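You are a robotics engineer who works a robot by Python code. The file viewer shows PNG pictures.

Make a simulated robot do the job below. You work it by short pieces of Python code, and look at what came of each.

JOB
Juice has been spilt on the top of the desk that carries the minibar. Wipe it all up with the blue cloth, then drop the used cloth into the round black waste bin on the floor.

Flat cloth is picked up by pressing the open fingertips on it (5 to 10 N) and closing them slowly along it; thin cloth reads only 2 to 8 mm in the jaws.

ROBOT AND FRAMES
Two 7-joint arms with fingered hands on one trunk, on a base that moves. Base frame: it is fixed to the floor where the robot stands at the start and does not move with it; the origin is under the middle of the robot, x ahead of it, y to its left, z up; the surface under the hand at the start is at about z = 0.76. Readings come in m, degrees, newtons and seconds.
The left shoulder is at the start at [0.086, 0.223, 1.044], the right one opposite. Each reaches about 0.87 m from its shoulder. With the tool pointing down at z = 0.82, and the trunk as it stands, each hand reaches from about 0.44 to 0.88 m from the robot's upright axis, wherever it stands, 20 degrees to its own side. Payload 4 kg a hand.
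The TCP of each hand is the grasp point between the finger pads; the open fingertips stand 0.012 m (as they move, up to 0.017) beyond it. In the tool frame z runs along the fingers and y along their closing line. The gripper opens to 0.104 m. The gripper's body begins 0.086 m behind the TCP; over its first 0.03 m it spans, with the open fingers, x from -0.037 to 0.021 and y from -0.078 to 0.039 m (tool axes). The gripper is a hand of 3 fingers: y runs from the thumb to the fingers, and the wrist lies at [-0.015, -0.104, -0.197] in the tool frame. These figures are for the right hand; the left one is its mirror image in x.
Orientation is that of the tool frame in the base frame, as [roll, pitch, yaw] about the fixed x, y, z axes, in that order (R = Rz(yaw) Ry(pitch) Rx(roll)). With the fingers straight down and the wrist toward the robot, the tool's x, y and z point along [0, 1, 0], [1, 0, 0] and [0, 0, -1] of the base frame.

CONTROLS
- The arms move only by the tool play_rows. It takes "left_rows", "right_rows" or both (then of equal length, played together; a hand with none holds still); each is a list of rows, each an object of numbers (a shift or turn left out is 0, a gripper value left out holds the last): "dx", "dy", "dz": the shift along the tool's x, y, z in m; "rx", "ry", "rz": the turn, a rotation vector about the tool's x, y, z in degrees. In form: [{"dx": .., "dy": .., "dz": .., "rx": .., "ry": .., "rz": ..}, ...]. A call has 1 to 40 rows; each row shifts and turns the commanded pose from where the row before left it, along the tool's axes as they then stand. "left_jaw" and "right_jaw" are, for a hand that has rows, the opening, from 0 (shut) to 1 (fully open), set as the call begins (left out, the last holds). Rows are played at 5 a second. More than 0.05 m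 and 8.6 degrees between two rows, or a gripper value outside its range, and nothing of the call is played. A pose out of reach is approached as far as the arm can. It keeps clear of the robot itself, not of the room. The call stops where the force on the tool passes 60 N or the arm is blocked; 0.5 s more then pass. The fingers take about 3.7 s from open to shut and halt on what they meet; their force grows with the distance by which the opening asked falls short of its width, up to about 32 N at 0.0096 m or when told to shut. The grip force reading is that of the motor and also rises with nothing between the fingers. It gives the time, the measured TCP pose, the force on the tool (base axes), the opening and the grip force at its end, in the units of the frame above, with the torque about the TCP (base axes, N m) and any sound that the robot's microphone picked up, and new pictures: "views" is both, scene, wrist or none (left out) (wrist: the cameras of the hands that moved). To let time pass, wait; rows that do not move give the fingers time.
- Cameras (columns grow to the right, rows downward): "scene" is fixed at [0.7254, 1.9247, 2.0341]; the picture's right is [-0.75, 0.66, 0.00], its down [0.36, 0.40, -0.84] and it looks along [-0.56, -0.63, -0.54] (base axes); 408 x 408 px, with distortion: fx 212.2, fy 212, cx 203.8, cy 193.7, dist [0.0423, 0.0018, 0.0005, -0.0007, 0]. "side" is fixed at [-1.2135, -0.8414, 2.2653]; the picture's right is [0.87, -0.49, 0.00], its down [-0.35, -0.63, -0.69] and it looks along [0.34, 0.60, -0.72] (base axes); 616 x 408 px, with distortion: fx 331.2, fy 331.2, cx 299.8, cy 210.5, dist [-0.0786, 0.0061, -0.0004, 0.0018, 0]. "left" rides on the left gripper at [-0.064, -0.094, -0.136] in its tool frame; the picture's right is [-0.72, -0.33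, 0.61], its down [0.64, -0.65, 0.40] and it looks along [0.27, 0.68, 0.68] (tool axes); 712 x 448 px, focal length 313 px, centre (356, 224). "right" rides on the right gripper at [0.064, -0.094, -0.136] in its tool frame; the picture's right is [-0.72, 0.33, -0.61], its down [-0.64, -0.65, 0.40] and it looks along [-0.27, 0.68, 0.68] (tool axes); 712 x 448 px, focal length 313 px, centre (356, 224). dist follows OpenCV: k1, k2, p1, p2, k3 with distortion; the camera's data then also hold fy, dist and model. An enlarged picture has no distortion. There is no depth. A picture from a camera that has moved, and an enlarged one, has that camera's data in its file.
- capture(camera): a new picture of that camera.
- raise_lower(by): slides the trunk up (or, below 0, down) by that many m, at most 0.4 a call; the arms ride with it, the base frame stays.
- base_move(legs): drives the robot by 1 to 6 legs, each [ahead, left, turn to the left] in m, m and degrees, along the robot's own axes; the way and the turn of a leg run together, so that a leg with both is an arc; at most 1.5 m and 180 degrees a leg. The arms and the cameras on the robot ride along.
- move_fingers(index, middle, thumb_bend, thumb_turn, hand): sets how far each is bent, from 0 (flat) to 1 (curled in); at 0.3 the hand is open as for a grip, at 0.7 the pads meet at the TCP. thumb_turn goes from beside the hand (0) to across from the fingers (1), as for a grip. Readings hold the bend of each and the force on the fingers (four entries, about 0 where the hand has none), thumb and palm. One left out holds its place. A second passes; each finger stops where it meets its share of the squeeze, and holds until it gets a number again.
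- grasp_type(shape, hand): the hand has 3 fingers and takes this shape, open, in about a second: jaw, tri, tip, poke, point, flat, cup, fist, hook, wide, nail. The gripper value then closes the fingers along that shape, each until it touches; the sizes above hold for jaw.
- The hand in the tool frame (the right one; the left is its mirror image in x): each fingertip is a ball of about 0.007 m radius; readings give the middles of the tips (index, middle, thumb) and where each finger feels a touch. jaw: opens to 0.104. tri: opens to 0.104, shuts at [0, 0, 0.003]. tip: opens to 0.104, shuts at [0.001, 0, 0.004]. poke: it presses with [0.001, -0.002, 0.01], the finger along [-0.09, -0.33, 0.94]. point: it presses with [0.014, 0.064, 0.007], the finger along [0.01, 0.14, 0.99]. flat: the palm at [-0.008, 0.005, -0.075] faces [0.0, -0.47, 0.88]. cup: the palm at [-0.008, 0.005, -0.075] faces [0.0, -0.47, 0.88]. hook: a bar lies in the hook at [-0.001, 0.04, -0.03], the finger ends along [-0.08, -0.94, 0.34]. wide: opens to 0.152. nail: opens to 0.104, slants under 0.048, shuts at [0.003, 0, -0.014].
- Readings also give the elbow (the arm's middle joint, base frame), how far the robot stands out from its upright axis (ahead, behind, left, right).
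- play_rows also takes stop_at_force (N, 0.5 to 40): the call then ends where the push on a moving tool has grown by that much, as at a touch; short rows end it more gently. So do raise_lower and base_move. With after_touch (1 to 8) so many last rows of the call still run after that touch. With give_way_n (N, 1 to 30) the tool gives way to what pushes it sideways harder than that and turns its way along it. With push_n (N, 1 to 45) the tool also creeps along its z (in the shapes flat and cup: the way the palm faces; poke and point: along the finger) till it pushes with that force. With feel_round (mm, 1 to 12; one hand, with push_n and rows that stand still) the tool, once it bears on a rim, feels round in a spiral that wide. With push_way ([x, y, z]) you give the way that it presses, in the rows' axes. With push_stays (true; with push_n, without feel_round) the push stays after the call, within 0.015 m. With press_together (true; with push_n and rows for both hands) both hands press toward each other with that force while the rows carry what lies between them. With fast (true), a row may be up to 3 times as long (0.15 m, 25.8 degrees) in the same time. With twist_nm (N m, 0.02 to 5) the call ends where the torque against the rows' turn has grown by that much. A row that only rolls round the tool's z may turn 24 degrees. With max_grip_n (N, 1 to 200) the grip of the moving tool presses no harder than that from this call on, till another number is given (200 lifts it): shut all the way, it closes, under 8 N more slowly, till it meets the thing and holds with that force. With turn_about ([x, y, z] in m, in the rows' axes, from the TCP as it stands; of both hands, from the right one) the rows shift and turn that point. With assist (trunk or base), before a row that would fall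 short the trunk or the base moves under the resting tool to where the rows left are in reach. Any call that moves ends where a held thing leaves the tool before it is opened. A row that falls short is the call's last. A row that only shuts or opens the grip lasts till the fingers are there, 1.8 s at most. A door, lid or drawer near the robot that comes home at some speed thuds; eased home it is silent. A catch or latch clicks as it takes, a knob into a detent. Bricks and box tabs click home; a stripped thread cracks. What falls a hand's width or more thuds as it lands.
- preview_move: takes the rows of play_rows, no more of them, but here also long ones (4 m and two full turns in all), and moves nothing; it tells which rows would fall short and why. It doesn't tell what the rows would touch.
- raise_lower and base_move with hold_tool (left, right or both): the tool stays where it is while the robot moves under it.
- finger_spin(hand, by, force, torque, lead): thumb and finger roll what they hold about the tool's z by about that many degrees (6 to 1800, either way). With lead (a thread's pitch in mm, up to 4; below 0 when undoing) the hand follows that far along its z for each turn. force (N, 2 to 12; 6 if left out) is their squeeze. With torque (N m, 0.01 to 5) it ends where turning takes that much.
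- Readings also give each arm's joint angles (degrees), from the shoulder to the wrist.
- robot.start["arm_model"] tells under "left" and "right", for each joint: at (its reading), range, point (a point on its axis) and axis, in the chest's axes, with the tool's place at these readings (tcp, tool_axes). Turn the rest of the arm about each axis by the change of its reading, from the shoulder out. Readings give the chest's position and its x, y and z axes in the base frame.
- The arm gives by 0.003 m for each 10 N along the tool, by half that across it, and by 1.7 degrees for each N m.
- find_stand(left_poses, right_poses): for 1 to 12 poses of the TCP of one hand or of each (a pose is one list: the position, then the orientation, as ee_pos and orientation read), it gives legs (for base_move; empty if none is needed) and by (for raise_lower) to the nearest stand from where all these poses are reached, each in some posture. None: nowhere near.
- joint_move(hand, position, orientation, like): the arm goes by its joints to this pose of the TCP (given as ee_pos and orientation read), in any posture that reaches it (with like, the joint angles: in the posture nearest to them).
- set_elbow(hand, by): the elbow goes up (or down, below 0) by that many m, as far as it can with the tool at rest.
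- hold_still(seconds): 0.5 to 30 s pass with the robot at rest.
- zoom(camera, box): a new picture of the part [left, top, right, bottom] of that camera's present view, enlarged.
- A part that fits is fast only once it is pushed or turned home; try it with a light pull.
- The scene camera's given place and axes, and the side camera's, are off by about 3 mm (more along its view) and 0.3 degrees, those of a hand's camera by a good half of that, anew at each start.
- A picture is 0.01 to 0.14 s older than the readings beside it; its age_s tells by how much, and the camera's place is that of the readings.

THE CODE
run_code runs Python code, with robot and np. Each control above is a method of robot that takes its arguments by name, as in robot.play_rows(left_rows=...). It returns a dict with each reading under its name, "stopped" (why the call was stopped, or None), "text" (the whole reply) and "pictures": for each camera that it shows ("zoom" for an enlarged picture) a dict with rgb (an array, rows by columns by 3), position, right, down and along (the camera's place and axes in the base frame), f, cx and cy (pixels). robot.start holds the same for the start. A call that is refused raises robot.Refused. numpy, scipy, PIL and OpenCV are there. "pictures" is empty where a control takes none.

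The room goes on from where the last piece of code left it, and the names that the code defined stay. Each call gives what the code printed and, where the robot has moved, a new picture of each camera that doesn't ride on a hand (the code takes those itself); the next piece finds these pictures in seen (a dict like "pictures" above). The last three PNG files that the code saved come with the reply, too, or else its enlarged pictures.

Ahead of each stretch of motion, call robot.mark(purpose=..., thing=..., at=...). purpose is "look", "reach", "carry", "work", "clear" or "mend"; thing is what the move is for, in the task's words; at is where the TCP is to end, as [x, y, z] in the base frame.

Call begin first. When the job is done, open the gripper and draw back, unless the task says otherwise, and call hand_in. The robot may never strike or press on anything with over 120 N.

Request:
begin()

```text
The code runs in /workdir/runs/start0.
clock: 0.0
left_ee_pos: [0.5436, 0.2497, 1.0048]
left_orientation: [-179.9, 0.0, 90.0]
left_ft_force: [-0.3, -0.2, 0.1]
left_wrist_torque: [0.0, -0.03, -0.02]
left_width: 0.1036
left_grasp_force: 0.0
left_shape: jaw
left_bend: [0.3, 0.3, 0.3, 0.97]
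left_finger forces: [0.0, 0.1, 0.0, 0.1, 0.0, 0.0]
left_fingertips: [[-0.0056, 0.0579, 0.003], [0.0106, 0.0591, 0.0044], [-0.0002, -0.0591, 0.0025]]
left_joint angles: [51.7, 51.2, -5.8, 116.6, 55.2, -115.3, 39.5]
left_elbow: [0.3155, 0.4326, 0.9574]
right_ee_pos: [0.499, -0.1005, 0.9903]
right_orientation: [-180.0, 0.0, 90.1]
right_ft_force: [-0.4, -0.1, -0.1]
right_wrist_torque: [-0.03, 0.01, -0.03]
right_width: 0.1036
right_grasp_force: 0.1
right_shape: jaw
right_bend: [0.3, 0.3, 0.3, 0.97]
right_finger forces: [0.1, 0.1, 0.0, 0.1, 0.0, 0.0]
right_fingertips: [[0.0054, 0.0582, 0.0034], [-0.0108, 0.0582, 0.0037], [-0.0004, -0.0591, 0.0015]]
right_joint angles: [68.2, 46.9, -31.0, 124.7, 59.9, -115.4, 69.3]
right_elbow: [0.3629, -0.3839, 1.0121]
trunk travel left (down, up): [-0.452, 0.488]
robot x, y, heading: [0.0004, 0.0031, -0.2]
stands out: [0.62, 0.304, 0.514, 0.46]
chest position: [0.0032, 0.0003, 1.0356]
chest axes: [[1.0, 0.0, -0.0027], [0.0, 1.0, -0.0005], [0.0027, 0.0005, 1.0]]
at 0 s; pictures: scene, side
```

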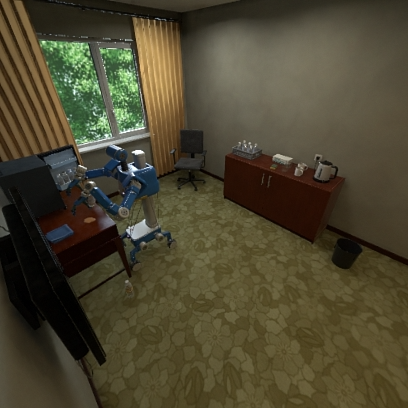

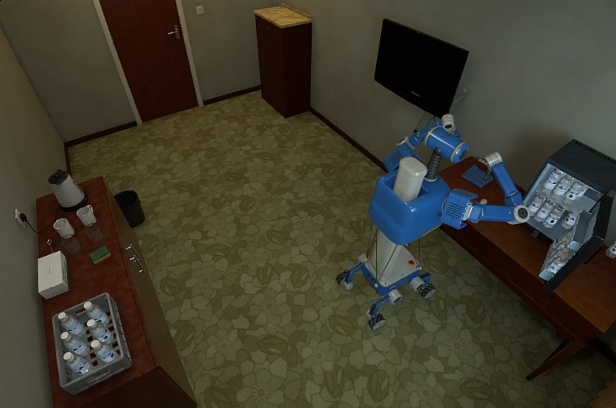

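```python
from PIL import Image
import cv2
def save(p,name,scale=1):
    im=Image.fromarray(p['rgb'])
    if scale!=1: im=im.resize((int(im.width*scale),int(im.height*scale)),Image.LANCZOS)
    im.save(name)
z1=robot.zoom(camera='scene',box=[30,185,130,285])['pictures']['zoom']
save(z1,'z1.png')
L0=robot.capture(camera='left')['pictures']['left']; save(L0,'l0.png',1.5)
R0=robot.capture(camera='right')['pictures']['right']; save(R0,'r0.png',1.5)
for p in (z1,L0,R0): print({k:v for k,v in p.items() if k!='rgb'},p['rgb'].shape)
print(robot.start.keys())
print(robot.start['arm_model'])
```

```text
{'position': array([0.7254, 1.9247, 2.0341]), 'right': array([-0.7484,  0.6632,  0.    ]), 'down': array([ 0.3555,  0.4012, -0.8442]), 'along': array([-0.5598, -0.6318, -0.5361]), 'f': 876.3, 'cx': 702.7, 'cy': 35.8, 'age_s': 0.062} (408, 408, 3)
{'position': array([0.4481, 0.1834, 1.1419]), 'right': array([-0.3277, -0.7192, -0.6126]), 'down': array([-0.6523,  0.6414, -0.404 ]), 'along': array([ 0.6835,  0.2672, -0.6793]), 'f': 313.3, 'cx': 356.0, 'cy': 224.0, 'age_s': 0.014} (448, 712, 3)
{'position': array([ 0.4063, -0.0368,  1.126 ]), 'right': array([ 0.327 , -0.7191,  0.613 ]), 'down': array([-0.6544, -0.6403, -0.4021]), 'along': array([ 0.6817, -0.2697, -0.68  ]), 'f': 313.3, 'cx': 356.0, 'cy': 224.0, 'age_s': 0.022} (448, 712, 3)
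dict_keys(['stopped', 'text', 'clock', 'left_ee_pos', 'left_orientation', 'left_ft_force', 'left_wrist_torque', 'left_width', 'left_grasp_force', 'left_shape', 'left_bend', 'left_finger forces', 'left_fingertips', 'left_joint angles', 'left_elbow', 'right_ee_pos', 'right_orientation', 'right_ft_force', 'right_wrist_torque', 'right_width', 'right_grasp_force', 'right_shape', 'right_bend', 'right_finger forces', 'right_fingertips', 'right_joint angles', 'right_elbow', 'trunk travel left (down, up)', 'robot x, y, heading', 'stands out', 'chest position', 'chest axes', 'pictures', 'arm_model'])
{'left': {'at': [51.71, 51.18, -5.78, 116.6, 55.23, -115.25, 39.52], 'range': [[-66.0, 170.0], [-23.0, 147.0], [-147.0, 147.0], [2.0, 144.0], [-164.0, 164.0], [-115.0, 115.0], [-172.0, 172.0]], 'point': [[0.0672, 0.1545, 0.0011], [0.0834, 0.2222, 0.0087], [0.146, 0.288, -0.0223], [0.3117, 0.4327, -0.0741], [0.3685, 0.3881, 0.0044], [0.4332, 0.2627, 0.1701], [0.4665, 0.2628, 0.1264]], 'axis': [[0.0008, -0.9552, -0.296], [0.6176, -0.2323, 0.7514], [-0.6517, -0.686, 0.3235], [0.3759, -0.6626, -0.6479], [-0.2972, 0.576, -0.7615], [-0.5066, -0.7712, -0.3855], [-0.6051, -0.0004, 0.7961]], 'slides': [False, False, False, False, False, False, False], 'tcp': [0.5384, 0.2477, -0.0267], 'tool_axes': [[0.0, 1.0, 0.0006], [1.0, 0.0, 0.0042], [0.0042, 0.0006, -1.0]]}, 'right': {'at': [68.18, 46.86, -30.96, 124.75, 59.95, -115.38, 69.29], 'range': [[-66.0, 170.0], [-23.0, 147.0], [-147.0, 147.0], [2.0, 144.0], [-164.0, 164.0], [-115.0, 115.0], [-172.0, 172.0]], 'point': [[0.0672, -0.1555, 0.001], [0.0864, -0.2217, 0.0134], [0.1639, -0.2762, -0.002], [0.3613, -0.3845, -0.0217], [0.3901, -0.3012, 0.0383], [0.389, -0.1173, 0.1548], [0.4223, -0.1173, 0.111]], 'axis': [[-0.0008, -0.9555, 0.2951], [-0.3693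, -0.2739, -0.888], [0.807, -0.5683, -0.1604], [-0.2051, -0.5245, 0.8264], [-0.0051, 0.8449, 0.535], [0.7445, -0.354, 0.5661], [0.6054, 0.0002, -0.7959]], 'slides': [False, False, False, False, False, False, False], 'tcp': [0.4943, -0.1021, -0.042], 'tool_axes': [[0.0001, 1.0, 0.0004], [1.0, -0.0001, 0.0045], [0.0045, 0.0004, -1.0]]}}
at 0 s; pictures: z1.png, l0.png, r0.png
```

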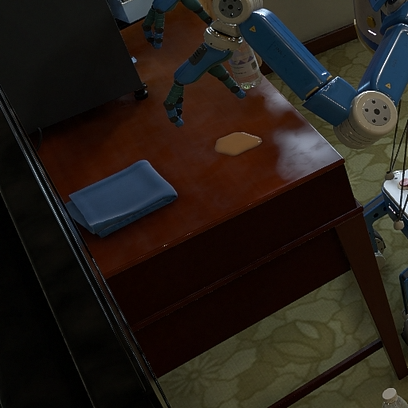

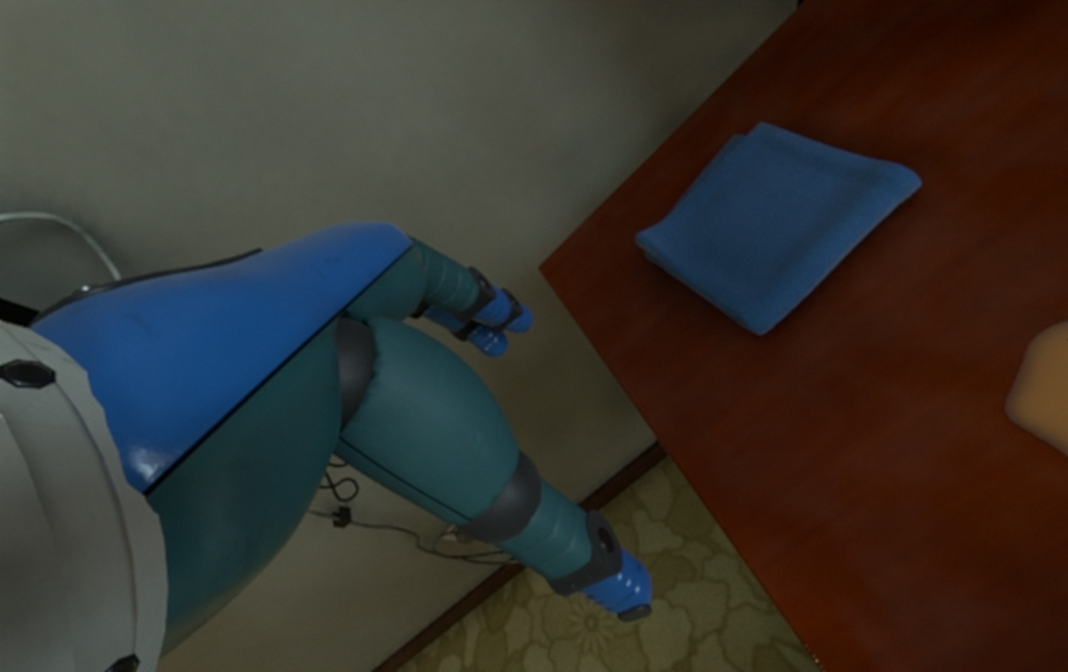

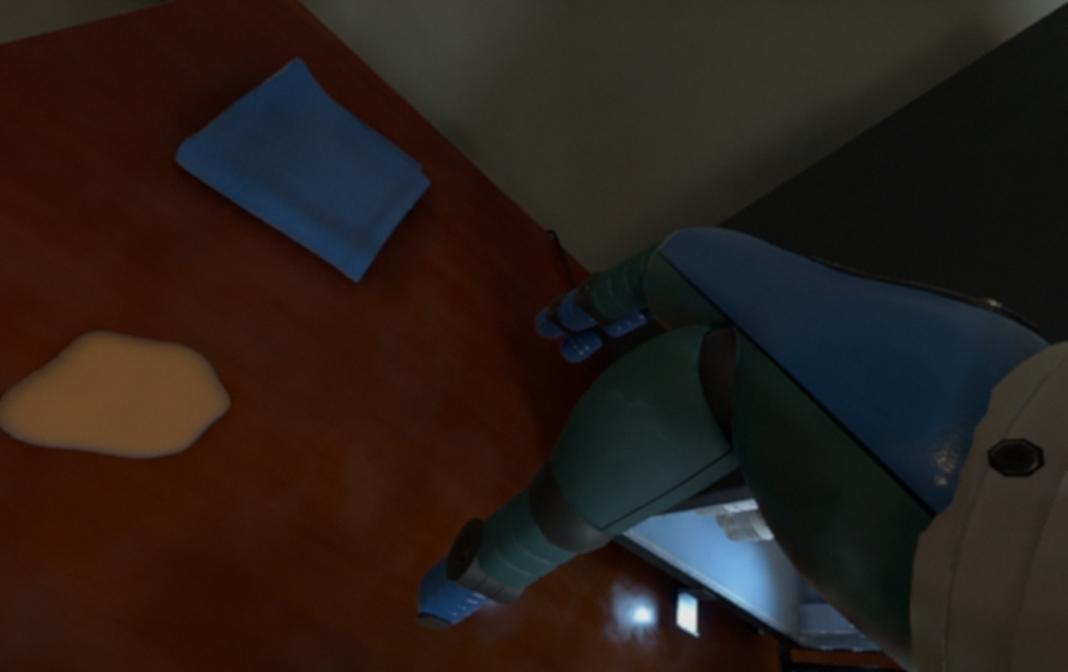

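```python
def ray(p,u,v):
    if 'dist' in p and p.get('dist') is not None:
        K=np.array([[p['f'],0,p['cx']],[0,p.get('fy',p['f']),p['cy']],[0,0,1]])
        x,y=cv2.undistortPoints(np.array([[[u,v]]],float),K,np.array(p['dist'],float))[0,0]
    else:
        x,y=(u-p['cx'])/p['f'],(v-p['cy'])/p['f']
    d=x*np.array(p['right'])+y*np.array(p['down'])+np.array(p['along'])
    return np.array(p['position']),d/np.linalg.norm(d)
def onz(p,u,v,z):
    o,d=ray(p,u,v); return o+d*(z-o[2])/d[2]
def tri(*obs):
    A=np.zeros((3,3));b=np.zeros(3)
    rs=[ray(*o) for o in obs]
    for o,d in rs:
        M=np.eye(3)-np.outer(d,d);A+=M;b+=M@o
    X=np.linalg.solve(A,b)
    return X,[float(np.linalg.norm(np.cross(X-o,d))) for o,d in rs]
def proj(p,X):
    X=np.asarray(X,float); D=X-np.array(p['position'])
    z=D@np.array(p['along']); x=D@np.array(p['right'])/z; y=D@np.array(p['down'])/z
    if p.get('dist') is not None:
        k1,k2,p1,p2,k3=p['dist']; r2=x*x+y*y; s=1+k1*r2+k2*r2**2+k3*r2**3
        x,y=x*s+2*p1*x*y+p2*(r2+2*x*x), y*s+p1*(r2+2*y*y)+2*p2*x*y
    u=p['f']*x+p['cx']; v=p.get('fy',p['f'])*y+p['cy']
    return np.where(z>0,u,-1e4),np.where(z>0,v,-1e4)
def top(p,z=0.76,xr=(0.25,0.95),yr=(-0.25,0.55),res=0.001,gain=1.5,grid=0.05):
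    xs=np.arange(xr[1],xr[0],-res); ys=np.arange(yr[1],yr[0],-res)
    X,Y=np.meshgrid(xs,ys,indexing='ij')
    u,v=proj(p,np.stack([X,Y,np.full_like(X,z)],-1))
    im=cv2.remap(p['rgb'],u.astype(np.float32),v.astype(np.float32),cv2.INTER_LINEAR)
    im=np.clip(im.astype(float)*gain,0,255).astype(np.uint8).copy()
    if grid:
        ov=im.copy()
        for x in np.arange(np.ceil(xr[0]/grid)*grid,xr[1],grid):
            r=int(round((xr[1]-x)/res)); cv2.line(ov,(0,r),(im.shape[1],r),(255,255,255),1)
        for y in np.arange(np.ceil(yr[0]/grid)*grid,yr[1],grid):
            c=int(round((yr[1]-y)/res)); cv2.line(ov,(c,0),(c,im.shape[0]),(255,255,255),1)
        im=cv2.addWeighted(ov,0.2,im,0.8,0)
        for x in np.arange(np.ceil(xr[0]/grid)*grid,xr[1],grid):
            r=int(round((xr[1]-x)/res)); cv2.putText(im,'%.2f'%x,(0,r),0,0.35,(255,255,0))
        for y in np.arange(np.ceil(yr[0]/grid)*grid,yr[1],grid):
            c=int(round((yr[1]-y)/res)); cv2.putText(im,'%.2f'%y,(c,10),0,0.35,(255,255,0))
    return im
np.set_printoptions(precision=4,suppress=True)
s=1.5
print('near right',tri((L0,921/s,181/s),(R0,357/s,280/s),(z1,146,160)))
print('near left',tri((L0,761/s,333/s),(R0,177/s,158/s),(z1,178,196)))
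print('far left',tri((L0,636/s,238/s),(R0,298/s,59/s),(z1,94,230)))
print('far right',tri((L0,762/s,123/s),(R0,430/s,182/s),(z1,69,195)))
print('desk far-left',onz(L0,539/s,267/s,0.76),'near-left',onz(z1,343,159,0.76))
Image.fromarray(np.hstack([top(L0),top(R0)])).save('t1.png')
Image.fromarray(top(z1)).save('t2.png')
z2=robot.zoom(camera='side',box=[420,120,616,340])['pictures']['zoom']; save(z2,'z2.png',2)
print({k:v for k,v in robot.start['pictures']['scene'].items() if k!='rgb'})
```

```text
near right (array([ 0.6652, -0.0035,  0.7709]), [0.004501974545889343, 0.002922086050044879, 0.00734909187677761])
near left (array([0.6486, 0.1534, 0.7626]), [0.005831863436453291, 0.00594384382256093, 0.011721534448263215])
far left (array([0.803 , 0.1754, 0.7873]), [0.007309570468367682, 0.007812721578494008, 0.015090679189939398])
far right (array([0.8165, 0.0164, 0.7785]), [0.005378582681041876, 0.0063263758875936145, 0.01161848656951947])
desk far-left [0.921  0.2842 0.76  ] near-left [0.3311 0.2754 0.76  ]
{'position': array([0.7254, 1.9247, 2.0341]), 'right': array([-0.7484,  0.6632,  0.    ]), 'down': array([ 0.3555,  0.4012, -0.8442]), 'along': array([-0.5598, -0.6318, -0.5361]), 'f': 212.2, 'cx': 203.8, 'cy': 193.7, 'fy': 212.0, 'dist': array([ 0.0423,  0.0018,  0.0005, -0.0007,  0.    ]), 'model': 'radial', 'age_s': 0.062}
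at 0 s; pictures: t1.png, t2.png, z2.png
```

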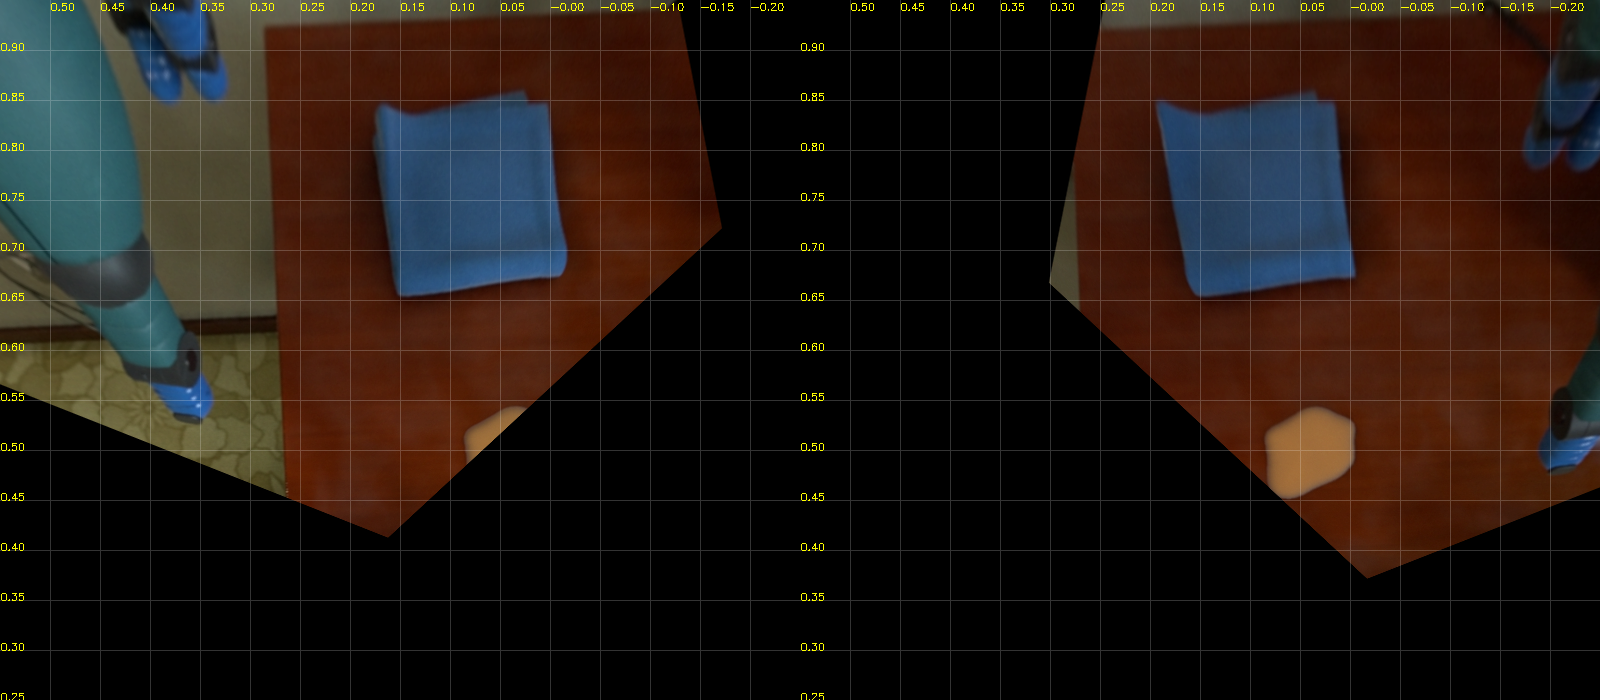

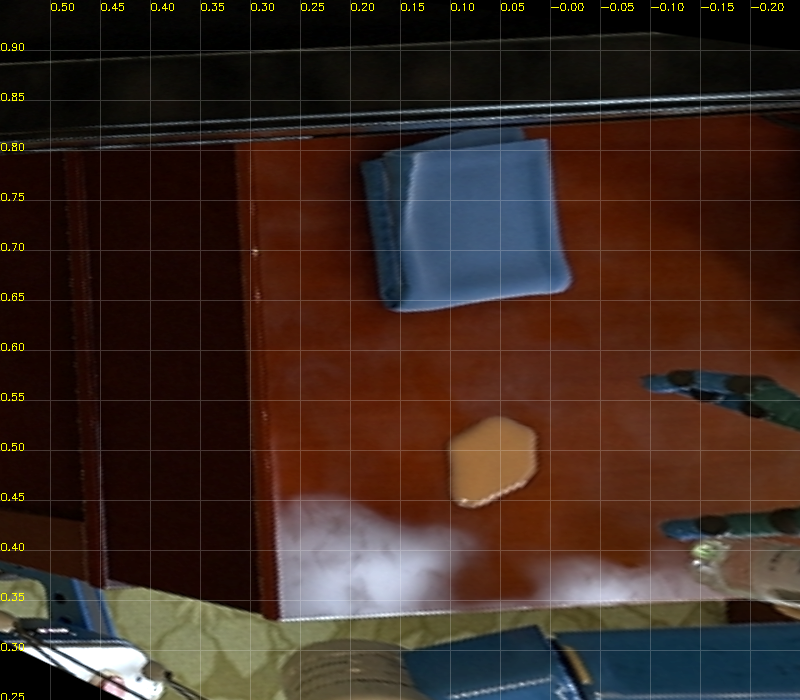

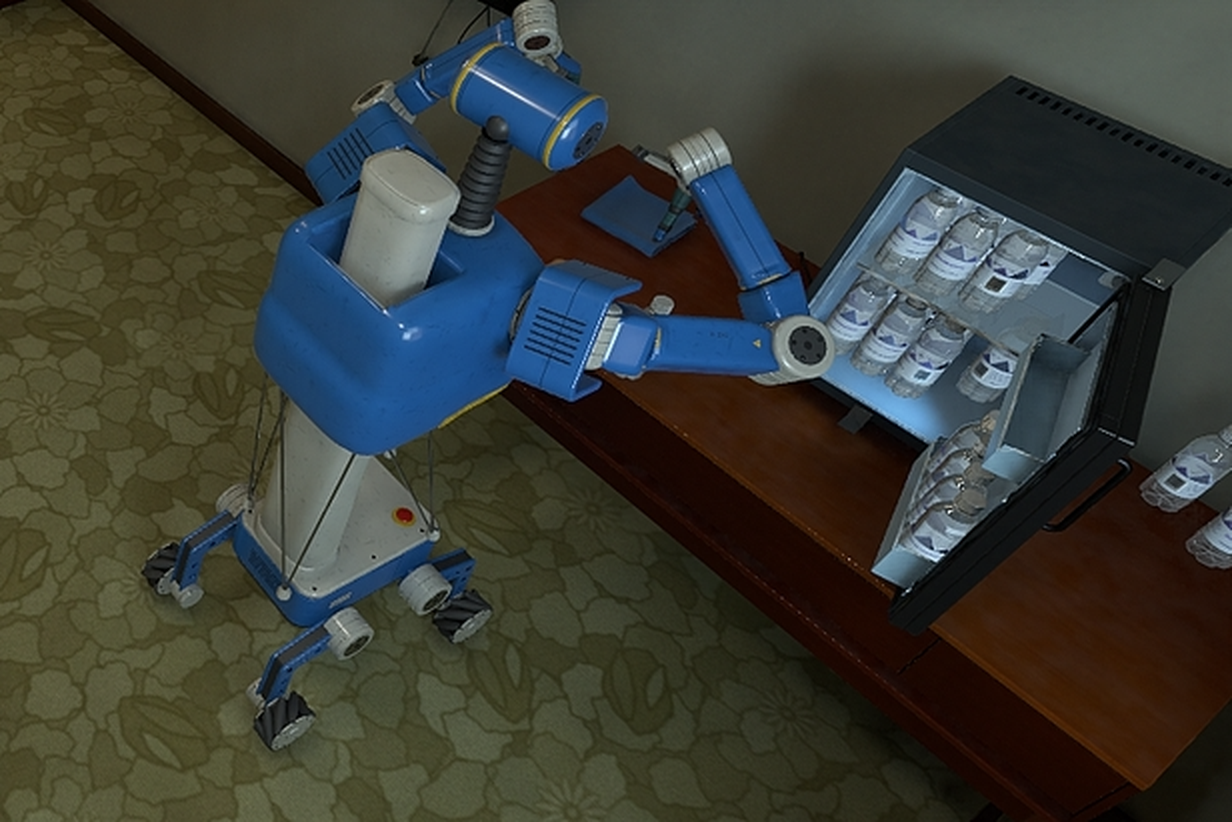

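```python
z3=robot.zoom(camera='scene',box=[90,210,190,310])['pictures']['zoom']
z4=robot.zoom(camera='scene',box=[310,220,380,290])['pictures']['zoom']
z5=robot.zoom(camera='side',box=[80,170,183,238])['pictures']['zoom']
z6=robot.zoom(camera='scene',box=[45,150,125,230])['pictures']['zoom']
Image.fromarray(np.hstack([z3['rgb'],z6['rgb']])).resize((1632,816),Image.LANCZOS).save('a.png')
print(z4['rgb'].shape,z5['rgb'].shape)
save(z4,'b.png',2);save(z5,'c.png',2)
```

```text
(408, 408, 3) (411, 616, 3)
at 0 s; pictures: a.png, b.png, c.png
```

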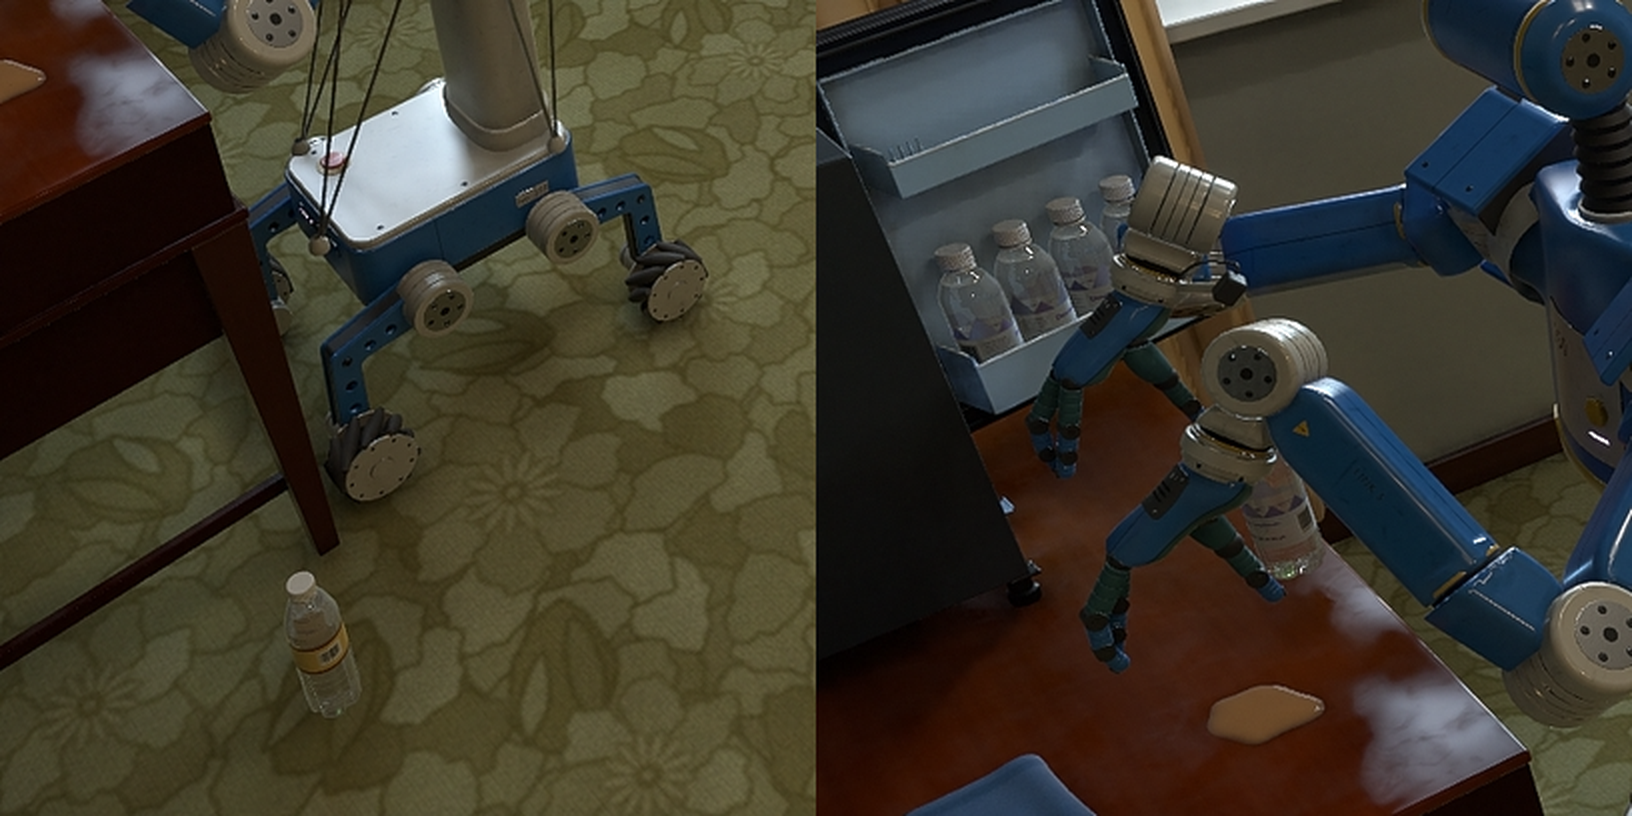

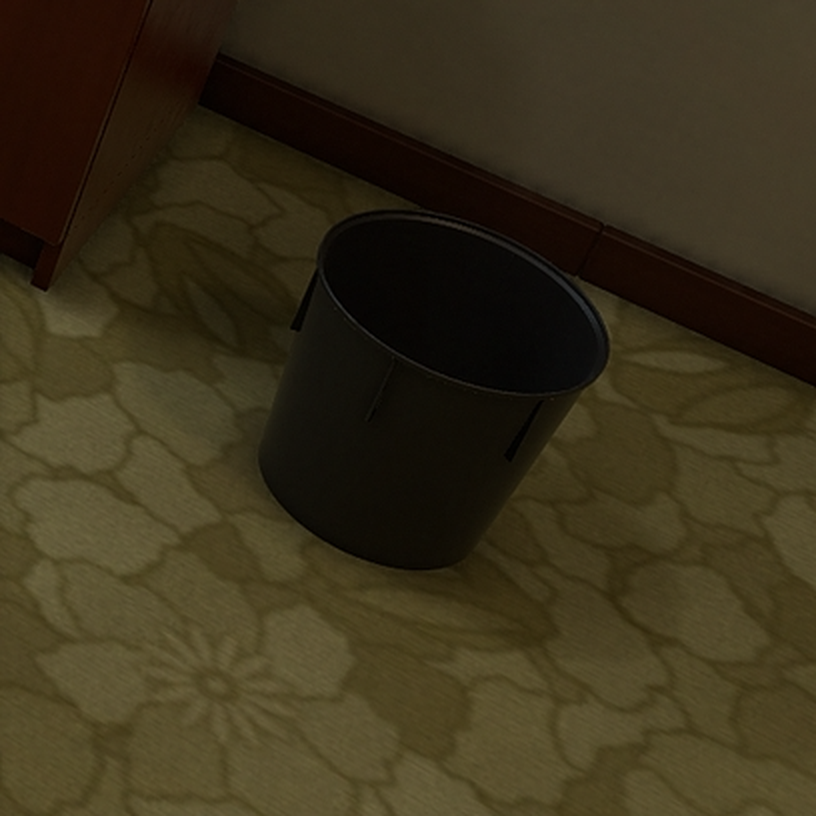

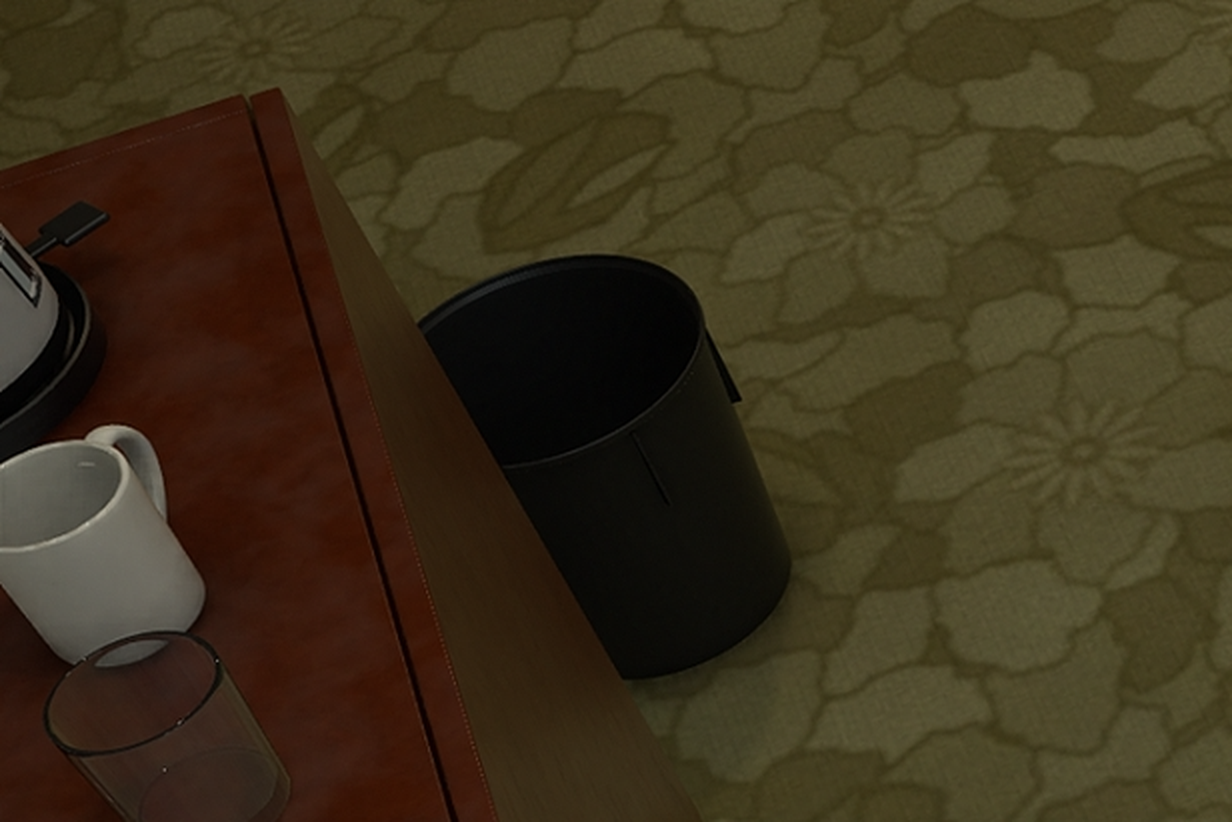

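```python
from scipy.optimize import least_squares
r4=np.array([(317,262),(330,230),(365,212),(420,210),(480,227),(540,260),(585,300),(609,345),(598,378),(560,395),(500,394),(440,378),(390,353),(340,310)])/2
r5=np.array([(422,320),(470,288),(530,263),(590,254),(650,263),(690,289),(706,325),(696,365),(665,405),(630,430),(570,456),(510,468)])/2
def res(q):
    o=[]
    for p,pts in((z4,r4),(z5,r5)):
        for u,v in pts:
            X=onz(p,u,v,q[2]); o.append(np.hypot(X[0]-q[0],X[1]-q[1])-q[3])
    return o
f=least_squares(res,[-1.7,1.5,0.3,0.13]);print(f.x,np.abs(f.fun).max())
BIN=f.x
print('floor bottle',onz(z3,335/2,700/2,0))
print('desk leg',onz(z3,330/2,552/2,0))
print('desk bottle',onz(z6,(1294-816)/2,563/2,0.76))
S=robot.start['pictures']['scene'];D=robot.start['pictures']['side']
print('sideboard corner',onz(z4,46/2,290/2,0),'wall',onz(z4,205/2,105/2,0),onz(z4,814/2,385/2,0))
a=top(S,0,(-2.4,1.2),(-1.4,2.8),0.005,1.6,0.5);b=top(D,0,(-2.4,1.2),(-1.4,2.8),0.005,1.6,0.5)
Image.fromarray(np.hstack([a,b])).save('a.png')
print('TV',tri((S,14,186),(D,469,51)),tri((S,106,358),(D,384,18)))
z7=robot.zoom(camera='side',box=[350,0,550,200])['pictures']['zoom']; save(z7,'b.png',2)
z8=robot.zoom(camera='side',box=[470,200,616,350])['pictures']['zoom']; save(z8,'c.png',2)
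```

```text
[-1.594   1.6991  0.2721  0.1233] 0.0169216308648016
floor bottle [0.426  0.4805 0.    ]
desk leg [0.3358 0.2776 0.    ]
desk bottle [ 0.3886 -0.1637  0.76  ]
sideboard corner [-1.6378  1.3665  0.    ] wall [-2.0787  1.3525  0.    ] [-2.1108  1.9679  0.    ]
TV (array([0.815 , 0.5425, 1.4696]), [0.009922389319031192, 0.009922389319031685]) (array([0.8146, 1.5197, 1.4015]), [0.08850739327932179, 0.0885073932793219])
at 0 s; pictures: a.png, b.png, c.png
```

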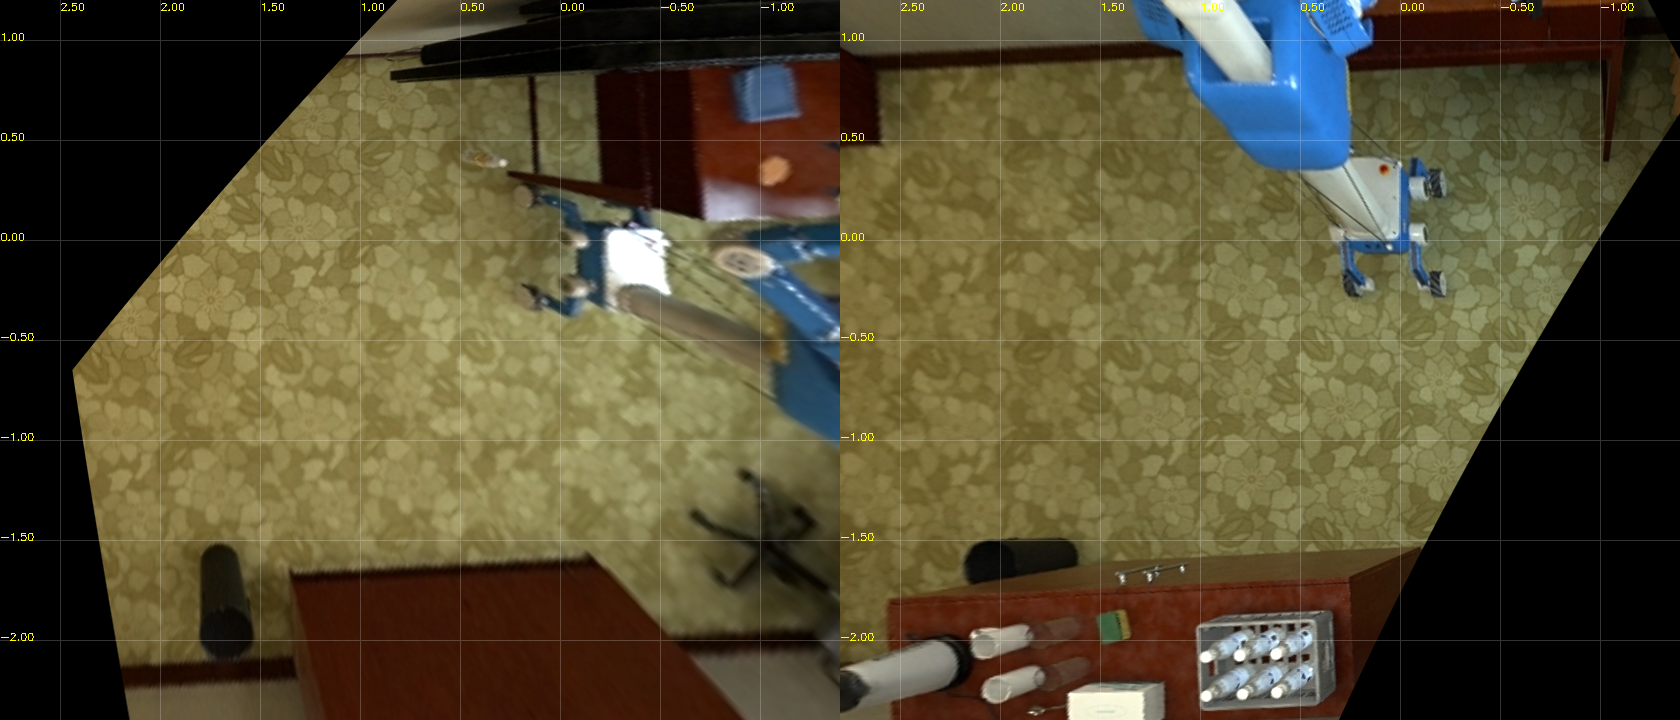

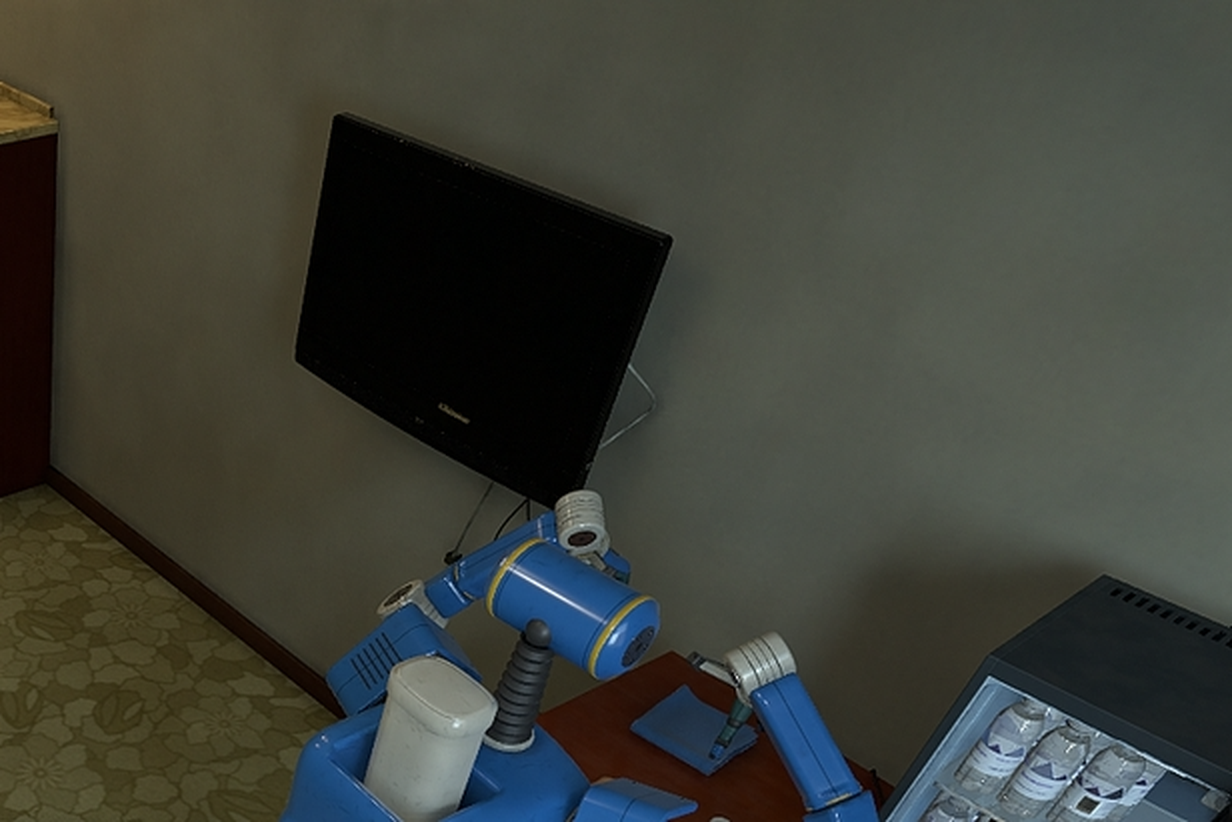

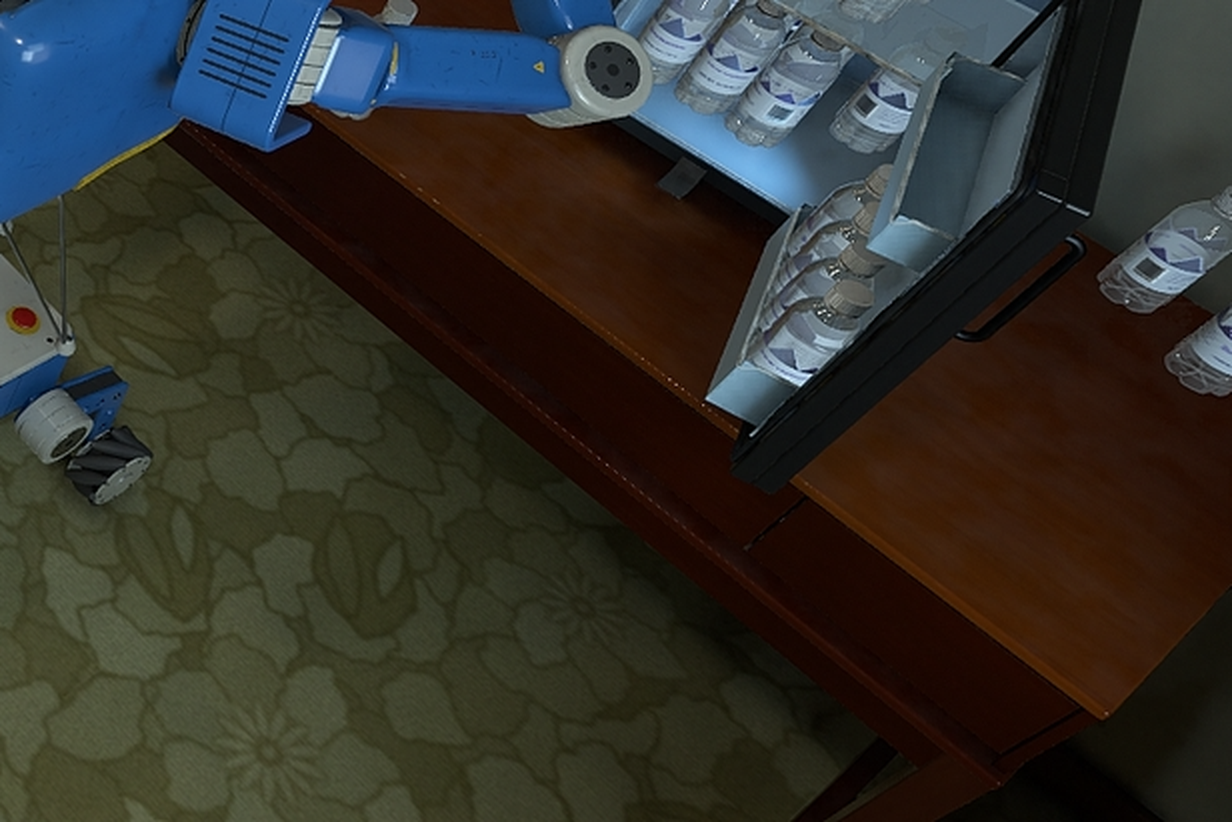

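```python
from scipy.spatial.transform import Rotation as Rot, Slerp
for n,a,b in (('nr',(921,181),(357,280)),('nl',(761,333),(177,158)),('fl',(636,238),(298,59)),('fr',(762,123),(430,182)),('fr2',(735,135),(422,165))):
    print(n,tri((L0,a[0]/s,a[1]/s),(R0,b[0]/s,b[1]/s)))
st=robot.start
def RR(o): return Rot.from_euler('xyz',o,degrees=True)
def rows_from(p0,R0_,poses):
    rows=[];p=np.array(p0,float);R=R0_
    for q,Q in poses:
        d=R.inv().apply(np.array(q)-p); rv=(R.inv()*Q).as_rotvec(degrees=True)
        rows.append(dict(dx=float(d[0]),dy=float(d[1]),dz=float(d[2]),rx=float(rv[0]),ry=float(rv[1]),rz=float(rv[2])))
        p=np.array(q,float);R=Q
    return rows
def bez(ctrl,n,Ra,Rb,ease=True):
    from math import comb
    ctrl=np.array(ctrl,float);m=len(ctrl)-1
    T=np.linspace(0,1,400)
    P=sum(comb(m,i)*(T**i*(1-T)**(m-i))[:,None]*ctrl[i] for i in range(m+1))
    L=np.r_[0,np.cumsum(np.linalg.norm(np.diff(P,axis=0),axis=1))];L/=L[-1]
    sl=Slerp([0,1],Rot.concatenate([Ra,Rb]));out=[]
    for k in range(1,n+1):
        t=k/n; e=(0.5*t+0.5*(3*t*t-2*t**3)) if ease else t
        e=min(e,1.0)
        out.append((np.array([np.interp(e,L,P[:,j]) for j in range(3)]),sl(e)))
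    return out
def show(r,h='left'):
    print('stopped',r['stopped'],'t',r['clock'])
    for k in ('ee_pos','orientation','ft_force','wrist_torque','width','grasp_force','finger forces','fingertips','joint angles','elbow'):
        if h+'_'+k in r: print(' ',k,r[h+'_'+k])
    for k in ('robot x, y, heading','chest position','stands out'):
        if k in r: print(' ',k,r[k])
p0=np.array(st['left_ee_pos']);Ra=RR(st['left_orientation'])
for yaw in (96,90,75):
    Rg=RR([180,0,yaw])
    poses=[([0.74,0.085,0.85],Rg),([0.74,0.085,0.775],Rg),([0.74,0.085,0.85],Rg),([0.58,0.05,0.78],RR([180,0,75])),([0.43,0.05,0.775],RR([180,0,75])),([0.43,0.0,0.775],RR([180,0,75])),([0.43,0.1,0.775],RR([180,0,75])),([0.55,-0.02,0.775],RR([180,0,75]))]
    print(yaw,robot.preview_move(left_rows=rows_from(p0,Ra,poses))['text'])
```

```text
nr (array([ 0.6685, -0.0051,  0.772 ]), [0.0008826455699843106, 0.0008826455699842312])
nl (array([0.6524, 0.1509, 0.7669]), [0.0001473261078082475, 0.00014732610780825975])
fl (array([0.8092, 0.1724, 0.7908]), [0.00016660344541396795, 0.00016660344541423854])
fr (array([0.8225, 0.0134, 0.7801]), [0.00028629721986073945, 0.00028629721986071126])
fr2 (array([0.8415, 0.0328, 0.7744]), [0.00013436221823079066, 0.00013436221823060954])
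96 every row is in reach
left fingertips at the last pose, as now bent (base frame): [[0.604, -0.042, 0.774], [0.609, -0.026, 0.773], [0.493, -0.006, 0.775]]
90 every row is in reach
left fingertips at the last pose, as now bent (base frame): [[0.604, -0.042, 0.774], [0.609, -0.026, 0.773], [0.493, -0.006, 0.775]]
75 every row is in reach
left fingertips at the last pose, as now bent (base frame): [[0.604, -0.042, 0.774], [0.609, -0.026, 0.773], [0.493, -0.006, 0.775]]
at 0 s; pictures: scene, side
```

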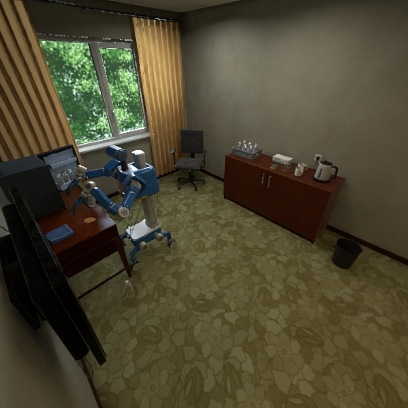

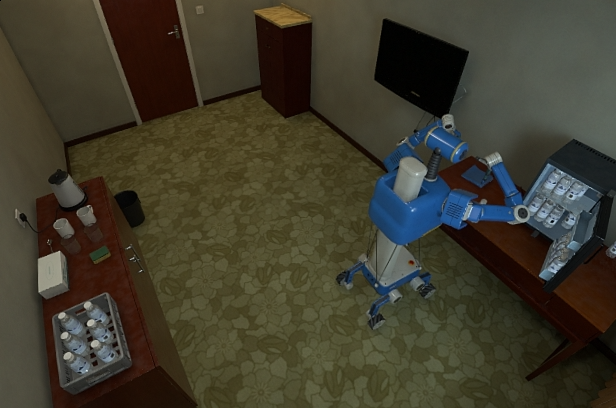

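```python
def br(p,g=1.8,sc=1.5):
    im=np.clip(255*(p['rgb']/255.)**0.8*g,0,255).astype(np.uint8)
    return Image.fromarray(im).resize((int(im.shape[1]*sc),int(im.shape[0]*sc)),Image.LANCZOS)
a=robot.zoom(camera='scene',box=[38,212,82,256])['pictures']['zoom'];br(a,1.4,2).save('a.png')
b=robot.zoom(camera='left',box=[400,70,640,230])['pictures']['zoom'];br(b,1.4).save('b.png')
c=robot.zoom(camera='side',box=[448,156,508,196])['pictures']['zoom'];br(c,1.4).save('c.png')
```

```text
at 0 s; pictures: a.png, b.png, c.png
```

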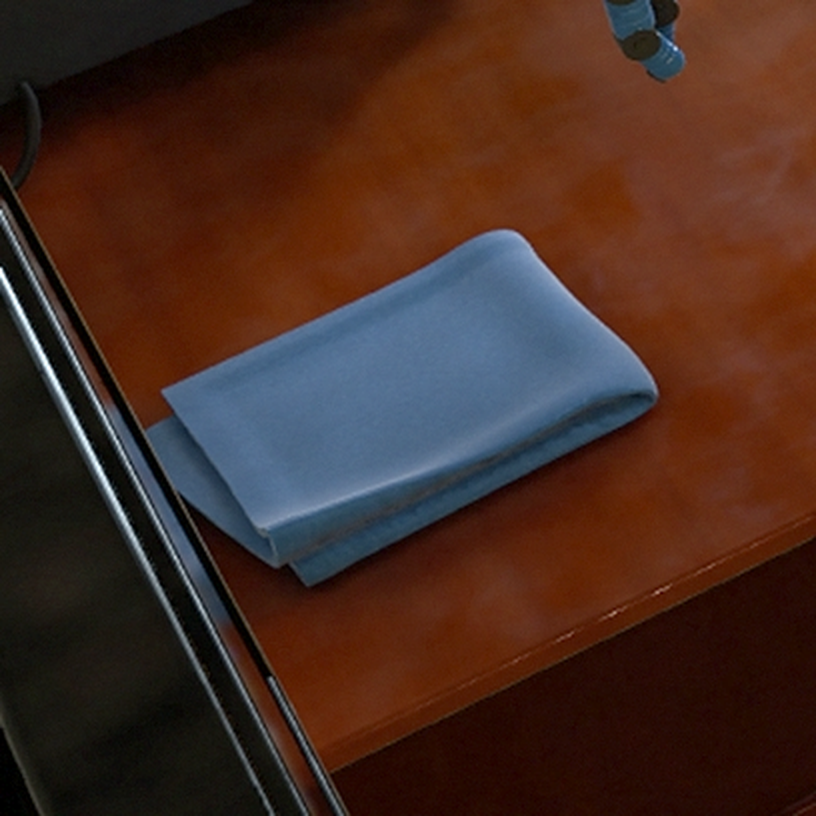

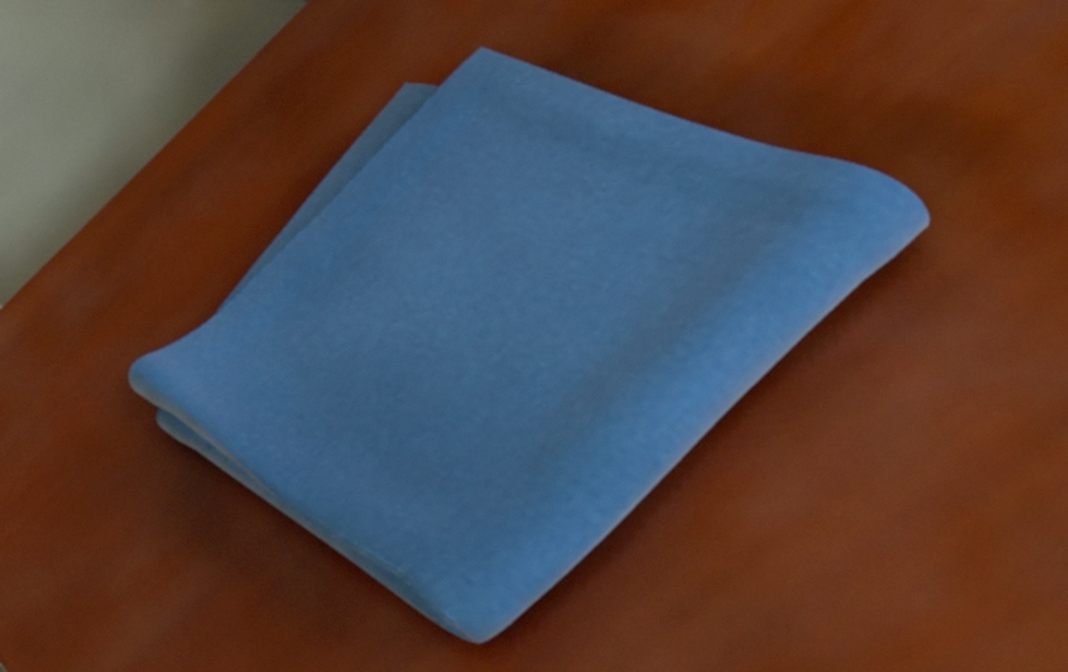

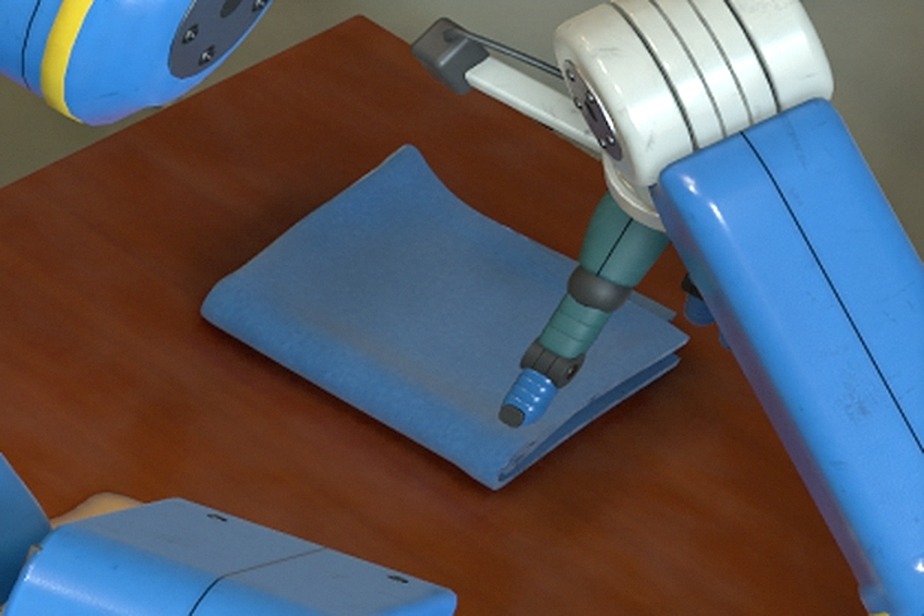

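```python
G=np.array([0.733,0.083,0.78]);Rg=RR([180,0,95])
robot.mark(purpose='reach',thing='blue cloth',at=[0.733,0.083,0.78])
poses=bez([p0,[0.69,0.12,0.97],[0.733,0.083,0.92],[0.733,0.083,0.805]],12,Ra,Rg)
r=robot.play_rows(left_rows=rows_from(p0,Ra,poses),left_jaw=0.85,views='wrist')
show(r)
L1=r['pictures']['left'];br(L1,1.3).save('a.png')
R1=robot.capture(camera='right')['pictures']['right'];br(R1,1.3).save('b.png')
```

```text
stopped None t 3.8
  ee_pos [0.732, 0.082, 0.8057]
  orientation [180.0, 0.1, 95.0]
  ft_force [-0.2, -0.4, -0.4]
  wrist_torque [-0.01, -0.04, -0.04]
  width 0.0887
  grasp_force 0.0
  finger forces [0.1, 0.1, 0.0, 0.0, 0.1, 0.1]
  fingertips [[-0.0067, 0.0512, 0.0042], [0.0123, 0.053, 0.0045], [0.0007, -0.0519, 0.0026]]
  joint angles [64.1, 27.9, -44.1, 72.0, 34.2, -79.0, 49.9]
  elbow [0.3829, 0.2917, 0.9434]
  robot x, y, heading [0.0004, 0.0031, -0.2]
  chest position [0.0032, -0.0004, 1.0369]
  stands out [0.806, 0.304, 0.375, 0.461]
at 4 s; pictures: scene, side, a.png, b.png
```

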